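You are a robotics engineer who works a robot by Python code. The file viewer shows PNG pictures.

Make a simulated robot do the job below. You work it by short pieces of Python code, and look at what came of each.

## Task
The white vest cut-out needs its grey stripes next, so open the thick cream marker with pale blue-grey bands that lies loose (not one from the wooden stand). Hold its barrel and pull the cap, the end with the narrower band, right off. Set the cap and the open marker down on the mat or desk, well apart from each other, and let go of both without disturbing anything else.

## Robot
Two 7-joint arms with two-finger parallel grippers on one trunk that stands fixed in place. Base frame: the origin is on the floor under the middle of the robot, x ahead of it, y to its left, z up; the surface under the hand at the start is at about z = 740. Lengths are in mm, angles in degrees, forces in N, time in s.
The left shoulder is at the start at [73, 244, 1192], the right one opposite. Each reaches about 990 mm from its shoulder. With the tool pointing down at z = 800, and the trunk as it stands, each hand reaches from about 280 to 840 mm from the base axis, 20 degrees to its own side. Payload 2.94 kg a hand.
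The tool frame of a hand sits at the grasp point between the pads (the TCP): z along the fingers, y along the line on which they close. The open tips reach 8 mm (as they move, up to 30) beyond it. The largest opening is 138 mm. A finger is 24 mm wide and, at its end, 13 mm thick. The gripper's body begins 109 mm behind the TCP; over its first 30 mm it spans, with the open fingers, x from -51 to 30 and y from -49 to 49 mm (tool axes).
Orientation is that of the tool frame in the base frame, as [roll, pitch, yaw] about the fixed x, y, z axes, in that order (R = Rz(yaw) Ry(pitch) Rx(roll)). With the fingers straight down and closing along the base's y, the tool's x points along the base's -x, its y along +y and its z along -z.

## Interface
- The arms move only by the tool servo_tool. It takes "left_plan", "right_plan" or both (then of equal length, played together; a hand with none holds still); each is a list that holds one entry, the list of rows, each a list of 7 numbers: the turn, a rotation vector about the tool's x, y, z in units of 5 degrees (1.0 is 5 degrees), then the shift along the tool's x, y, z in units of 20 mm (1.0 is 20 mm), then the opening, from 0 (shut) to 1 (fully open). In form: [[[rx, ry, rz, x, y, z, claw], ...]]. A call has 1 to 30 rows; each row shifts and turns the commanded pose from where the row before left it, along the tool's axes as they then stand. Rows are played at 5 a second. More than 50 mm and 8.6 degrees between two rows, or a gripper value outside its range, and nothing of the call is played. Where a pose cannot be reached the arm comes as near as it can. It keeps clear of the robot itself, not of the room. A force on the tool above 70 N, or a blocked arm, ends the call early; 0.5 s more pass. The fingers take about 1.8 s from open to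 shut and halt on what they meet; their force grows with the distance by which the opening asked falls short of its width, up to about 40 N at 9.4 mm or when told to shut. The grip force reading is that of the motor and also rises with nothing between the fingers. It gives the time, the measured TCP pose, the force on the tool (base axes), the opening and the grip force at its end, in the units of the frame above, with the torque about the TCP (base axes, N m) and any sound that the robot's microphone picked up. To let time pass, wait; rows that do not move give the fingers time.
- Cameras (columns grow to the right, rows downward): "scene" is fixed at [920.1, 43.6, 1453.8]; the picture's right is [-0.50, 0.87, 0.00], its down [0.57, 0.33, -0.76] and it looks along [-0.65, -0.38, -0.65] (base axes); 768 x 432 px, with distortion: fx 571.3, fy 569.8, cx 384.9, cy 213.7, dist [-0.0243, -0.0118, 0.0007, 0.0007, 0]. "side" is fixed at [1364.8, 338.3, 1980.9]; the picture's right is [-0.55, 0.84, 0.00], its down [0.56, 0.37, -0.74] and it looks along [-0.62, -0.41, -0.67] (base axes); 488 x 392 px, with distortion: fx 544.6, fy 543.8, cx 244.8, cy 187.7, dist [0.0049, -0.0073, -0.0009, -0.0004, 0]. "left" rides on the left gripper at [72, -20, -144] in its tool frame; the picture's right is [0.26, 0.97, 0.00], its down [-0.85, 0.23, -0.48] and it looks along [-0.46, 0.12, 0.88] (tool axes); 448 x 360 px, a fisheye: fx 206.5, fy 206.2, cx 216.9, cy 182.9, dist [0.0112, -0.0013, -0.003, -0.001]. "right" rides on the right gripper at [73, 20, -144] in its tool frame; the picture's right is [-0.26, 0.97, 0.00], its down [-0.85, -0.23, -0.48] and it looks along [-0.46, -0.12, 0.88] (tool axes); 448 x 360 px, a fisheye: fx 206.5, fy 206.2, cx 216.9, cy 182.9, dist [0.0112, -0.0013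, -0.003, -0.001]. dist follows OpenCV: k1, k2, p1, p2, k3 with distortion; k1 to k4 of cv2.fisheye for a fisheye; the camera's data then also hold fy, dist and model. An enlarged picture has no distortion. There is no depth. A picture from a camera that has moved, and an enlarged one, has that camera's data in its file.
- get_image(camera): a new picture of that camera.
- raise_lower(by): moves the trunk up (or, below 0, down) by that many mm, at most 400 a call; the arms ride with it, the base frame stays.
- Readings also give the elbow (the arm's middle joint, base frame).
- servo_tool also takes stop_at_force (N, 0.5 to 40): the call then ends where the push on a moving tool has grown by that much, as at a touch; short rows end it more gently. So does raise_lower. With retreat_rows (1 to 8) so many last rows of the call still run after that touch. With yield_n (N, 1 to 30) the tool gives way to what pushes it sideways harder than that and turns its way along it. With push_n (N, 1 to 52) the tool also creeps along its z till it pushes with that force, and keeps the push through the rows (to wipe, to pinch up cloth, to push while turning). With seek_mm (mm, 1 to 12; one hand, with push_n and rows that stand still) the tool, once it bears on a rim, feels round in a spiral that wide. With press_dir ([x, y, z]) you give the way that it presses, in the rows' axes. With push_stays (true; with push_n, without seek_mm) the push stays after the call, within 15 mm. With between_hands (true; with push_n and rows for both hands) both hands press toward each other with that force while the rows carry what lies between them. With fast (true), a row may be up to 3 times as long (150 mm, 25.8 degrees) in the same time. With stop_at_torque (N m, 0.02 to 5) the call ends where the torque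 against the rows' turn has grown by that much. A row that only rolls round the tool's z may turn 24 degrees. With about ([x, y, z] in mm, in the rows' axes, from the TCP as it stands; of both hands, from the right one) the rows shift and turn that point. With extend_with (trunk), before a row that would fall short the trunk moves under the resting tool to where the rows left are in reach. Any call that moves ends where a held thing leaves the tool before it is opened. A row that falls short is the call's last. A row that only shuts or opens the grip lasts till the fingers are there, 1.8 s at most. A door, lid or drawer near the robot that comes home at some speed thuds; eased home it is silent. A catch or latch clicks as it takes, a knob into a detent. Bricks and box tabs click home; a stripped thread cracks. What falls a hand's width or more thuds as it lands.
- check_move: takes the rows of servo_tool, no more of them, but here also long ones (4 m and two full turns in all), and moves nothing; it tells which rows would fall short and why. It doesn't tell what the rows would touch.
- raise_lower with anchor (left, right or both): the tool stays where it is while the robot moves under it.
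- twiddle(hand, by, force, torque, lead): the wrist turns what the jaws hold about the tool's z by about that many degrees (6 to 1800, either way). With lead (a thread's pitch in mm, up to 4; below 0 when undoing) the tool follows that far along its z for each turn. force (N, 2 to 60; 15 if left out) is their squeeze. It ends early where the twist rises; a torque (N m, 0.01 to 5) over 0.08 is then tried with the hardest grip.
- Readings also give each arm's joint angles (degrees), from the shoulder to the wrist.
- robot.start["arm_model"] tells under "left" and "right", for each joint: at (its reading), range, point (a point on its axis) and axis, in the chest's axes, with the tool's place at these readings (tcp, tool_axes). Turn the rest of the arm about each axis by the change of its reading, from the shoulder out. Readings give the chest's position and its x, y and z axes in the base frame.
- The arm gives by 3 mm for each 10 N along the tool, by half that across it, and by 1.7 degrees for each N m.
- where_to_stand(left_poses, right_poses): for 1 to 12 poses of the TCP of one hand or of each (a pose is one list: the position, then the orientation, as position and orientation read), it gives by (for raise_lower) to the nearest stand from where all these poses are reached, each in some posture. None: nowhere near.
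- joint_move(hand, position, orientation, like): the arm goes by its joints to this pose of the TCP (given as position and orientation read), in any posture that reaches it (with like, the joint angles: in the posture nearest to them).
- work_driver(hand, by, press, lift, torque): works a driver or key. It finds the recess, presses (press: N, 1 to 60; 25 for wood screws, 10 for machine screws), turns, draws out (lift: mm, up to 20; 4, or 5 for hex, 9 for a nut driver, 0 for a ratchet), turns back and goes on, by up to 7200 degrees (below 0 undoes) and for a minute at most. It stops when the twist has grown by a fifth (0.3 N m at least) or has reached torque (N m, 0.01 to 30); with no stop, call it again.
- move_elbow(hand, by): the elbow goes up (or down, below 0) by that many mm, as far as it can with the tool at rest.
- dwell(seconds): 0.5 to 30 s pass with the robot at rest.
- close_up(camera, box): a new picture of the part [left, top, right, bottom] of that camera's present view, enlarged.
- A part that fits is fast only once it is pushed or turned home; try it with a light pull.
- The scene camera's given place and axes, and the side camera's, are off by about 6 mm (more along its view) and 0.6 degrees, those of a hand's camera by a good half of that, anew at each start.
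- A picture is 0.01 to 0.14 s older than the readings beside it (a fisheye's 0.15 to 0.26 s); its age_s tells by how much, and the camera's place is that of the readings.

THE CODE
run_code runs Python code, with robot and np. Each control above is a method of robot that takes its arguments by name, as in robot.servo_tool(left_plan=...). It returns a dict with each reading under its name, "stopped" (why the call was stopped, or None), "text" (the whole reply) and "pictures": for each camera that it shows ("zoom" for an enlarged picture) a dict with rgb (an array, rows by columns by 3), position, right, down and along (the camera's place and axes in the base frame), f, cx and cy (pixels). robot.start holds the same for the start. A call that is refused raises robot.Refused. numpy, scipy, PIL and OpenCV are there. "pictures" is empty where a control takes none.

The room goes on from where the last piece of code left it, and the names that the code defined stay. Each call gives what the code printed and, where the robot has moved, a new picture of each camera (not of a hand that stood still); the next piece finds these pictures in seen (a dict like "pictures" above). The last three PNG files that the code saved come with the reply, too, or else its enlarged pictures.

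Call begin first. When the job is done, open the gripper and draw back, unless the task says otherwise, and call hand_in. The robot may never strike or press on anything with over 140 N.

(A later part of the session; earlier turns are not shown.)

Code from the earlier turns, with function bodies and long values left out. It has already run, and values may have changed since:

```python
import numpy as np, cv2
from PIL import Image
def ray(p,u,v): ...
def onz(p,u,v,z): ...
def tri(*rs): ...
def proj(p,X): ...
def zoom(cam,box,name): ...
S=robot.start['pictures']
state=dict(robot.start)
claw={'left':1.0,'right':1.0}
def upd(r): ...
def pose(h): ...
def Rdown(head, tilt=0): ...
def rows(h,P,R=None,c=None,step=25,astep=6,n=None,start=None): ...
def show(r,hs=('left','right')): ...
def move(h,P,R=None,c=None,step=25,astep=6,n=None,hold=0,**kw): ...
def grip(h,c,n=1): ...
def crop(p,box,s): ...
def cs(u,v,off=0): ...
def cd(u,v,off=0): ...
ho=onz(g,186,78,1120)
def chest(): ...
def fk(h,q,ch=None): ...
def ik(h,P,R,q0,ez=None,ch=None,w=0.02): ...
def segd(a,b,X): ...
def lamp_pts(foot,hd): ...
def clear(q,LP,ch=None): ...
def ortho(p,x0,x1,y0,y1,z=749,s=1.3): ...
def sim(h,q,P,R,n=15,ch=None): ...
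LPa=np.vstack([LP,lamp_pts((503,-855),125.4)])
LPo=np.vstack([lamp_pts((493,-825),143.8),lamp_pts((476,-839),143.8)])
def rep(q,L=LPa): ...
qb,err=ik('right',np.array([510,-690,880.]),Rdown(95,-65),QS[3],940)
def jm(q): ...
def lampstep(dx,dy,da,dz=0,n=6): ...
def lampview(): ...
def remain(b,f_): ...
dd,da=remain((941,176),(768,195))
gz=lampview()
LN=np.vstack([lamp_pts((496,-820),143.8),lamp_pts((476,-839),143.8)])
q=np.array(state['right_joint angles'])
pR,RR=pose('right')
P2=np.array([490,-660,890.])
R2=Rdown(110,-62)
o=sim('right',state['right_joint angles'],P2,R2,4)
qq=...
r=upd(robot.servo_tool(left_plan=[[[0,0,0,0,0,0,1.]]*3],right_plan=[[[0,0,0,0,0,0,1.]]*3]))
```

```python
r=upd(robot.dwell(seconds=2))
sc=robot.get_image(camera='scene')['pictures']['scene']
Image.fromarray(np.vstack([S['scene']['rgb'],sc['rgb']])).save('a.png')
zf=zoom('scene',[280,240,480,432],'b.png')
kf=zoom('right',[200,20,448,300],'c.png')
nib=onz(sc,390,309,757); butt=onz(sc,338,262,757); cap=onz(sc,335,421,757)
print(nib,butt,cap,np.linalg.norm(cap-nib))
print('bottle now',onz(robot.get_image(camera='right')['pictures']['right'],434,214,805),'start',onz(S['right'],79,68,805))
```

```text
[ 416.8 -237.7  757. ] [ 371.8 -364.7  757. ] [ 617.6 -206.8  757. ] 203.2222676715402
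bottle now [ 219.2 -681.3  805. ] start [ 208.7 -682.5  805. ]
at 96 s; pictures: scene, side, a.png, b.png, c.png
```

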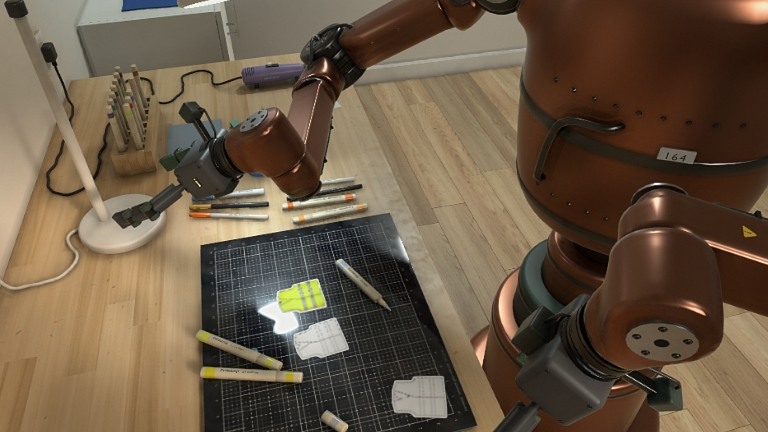

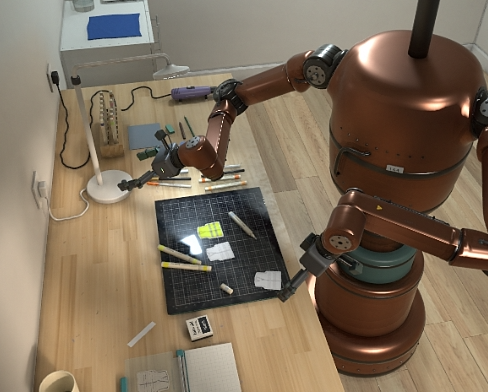

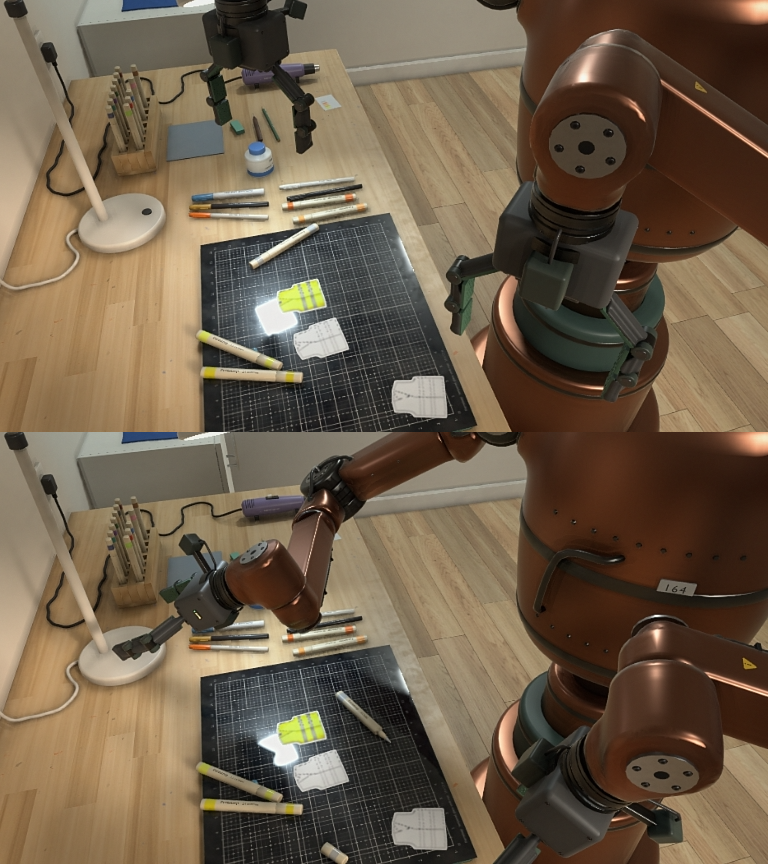

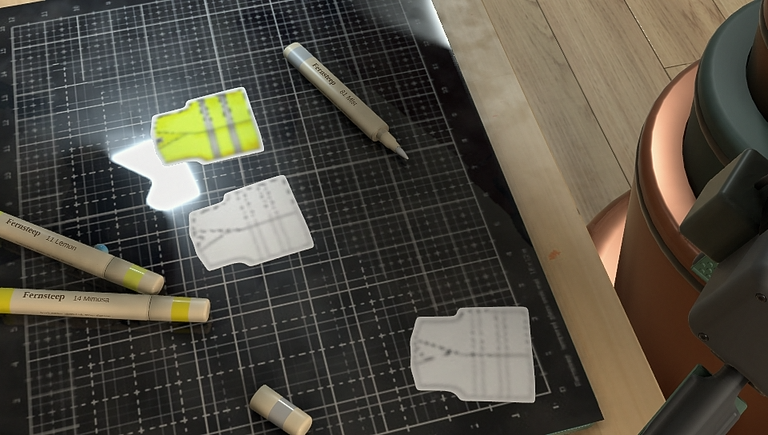

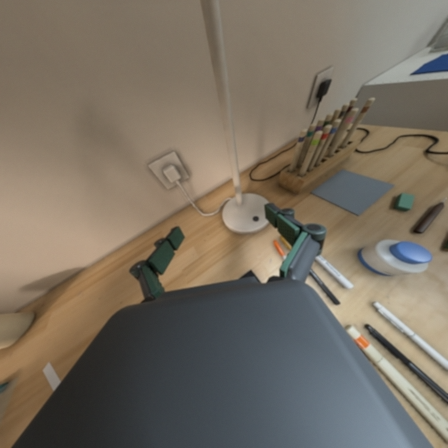

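Request:
hand_in()

```text
Handed in.
```

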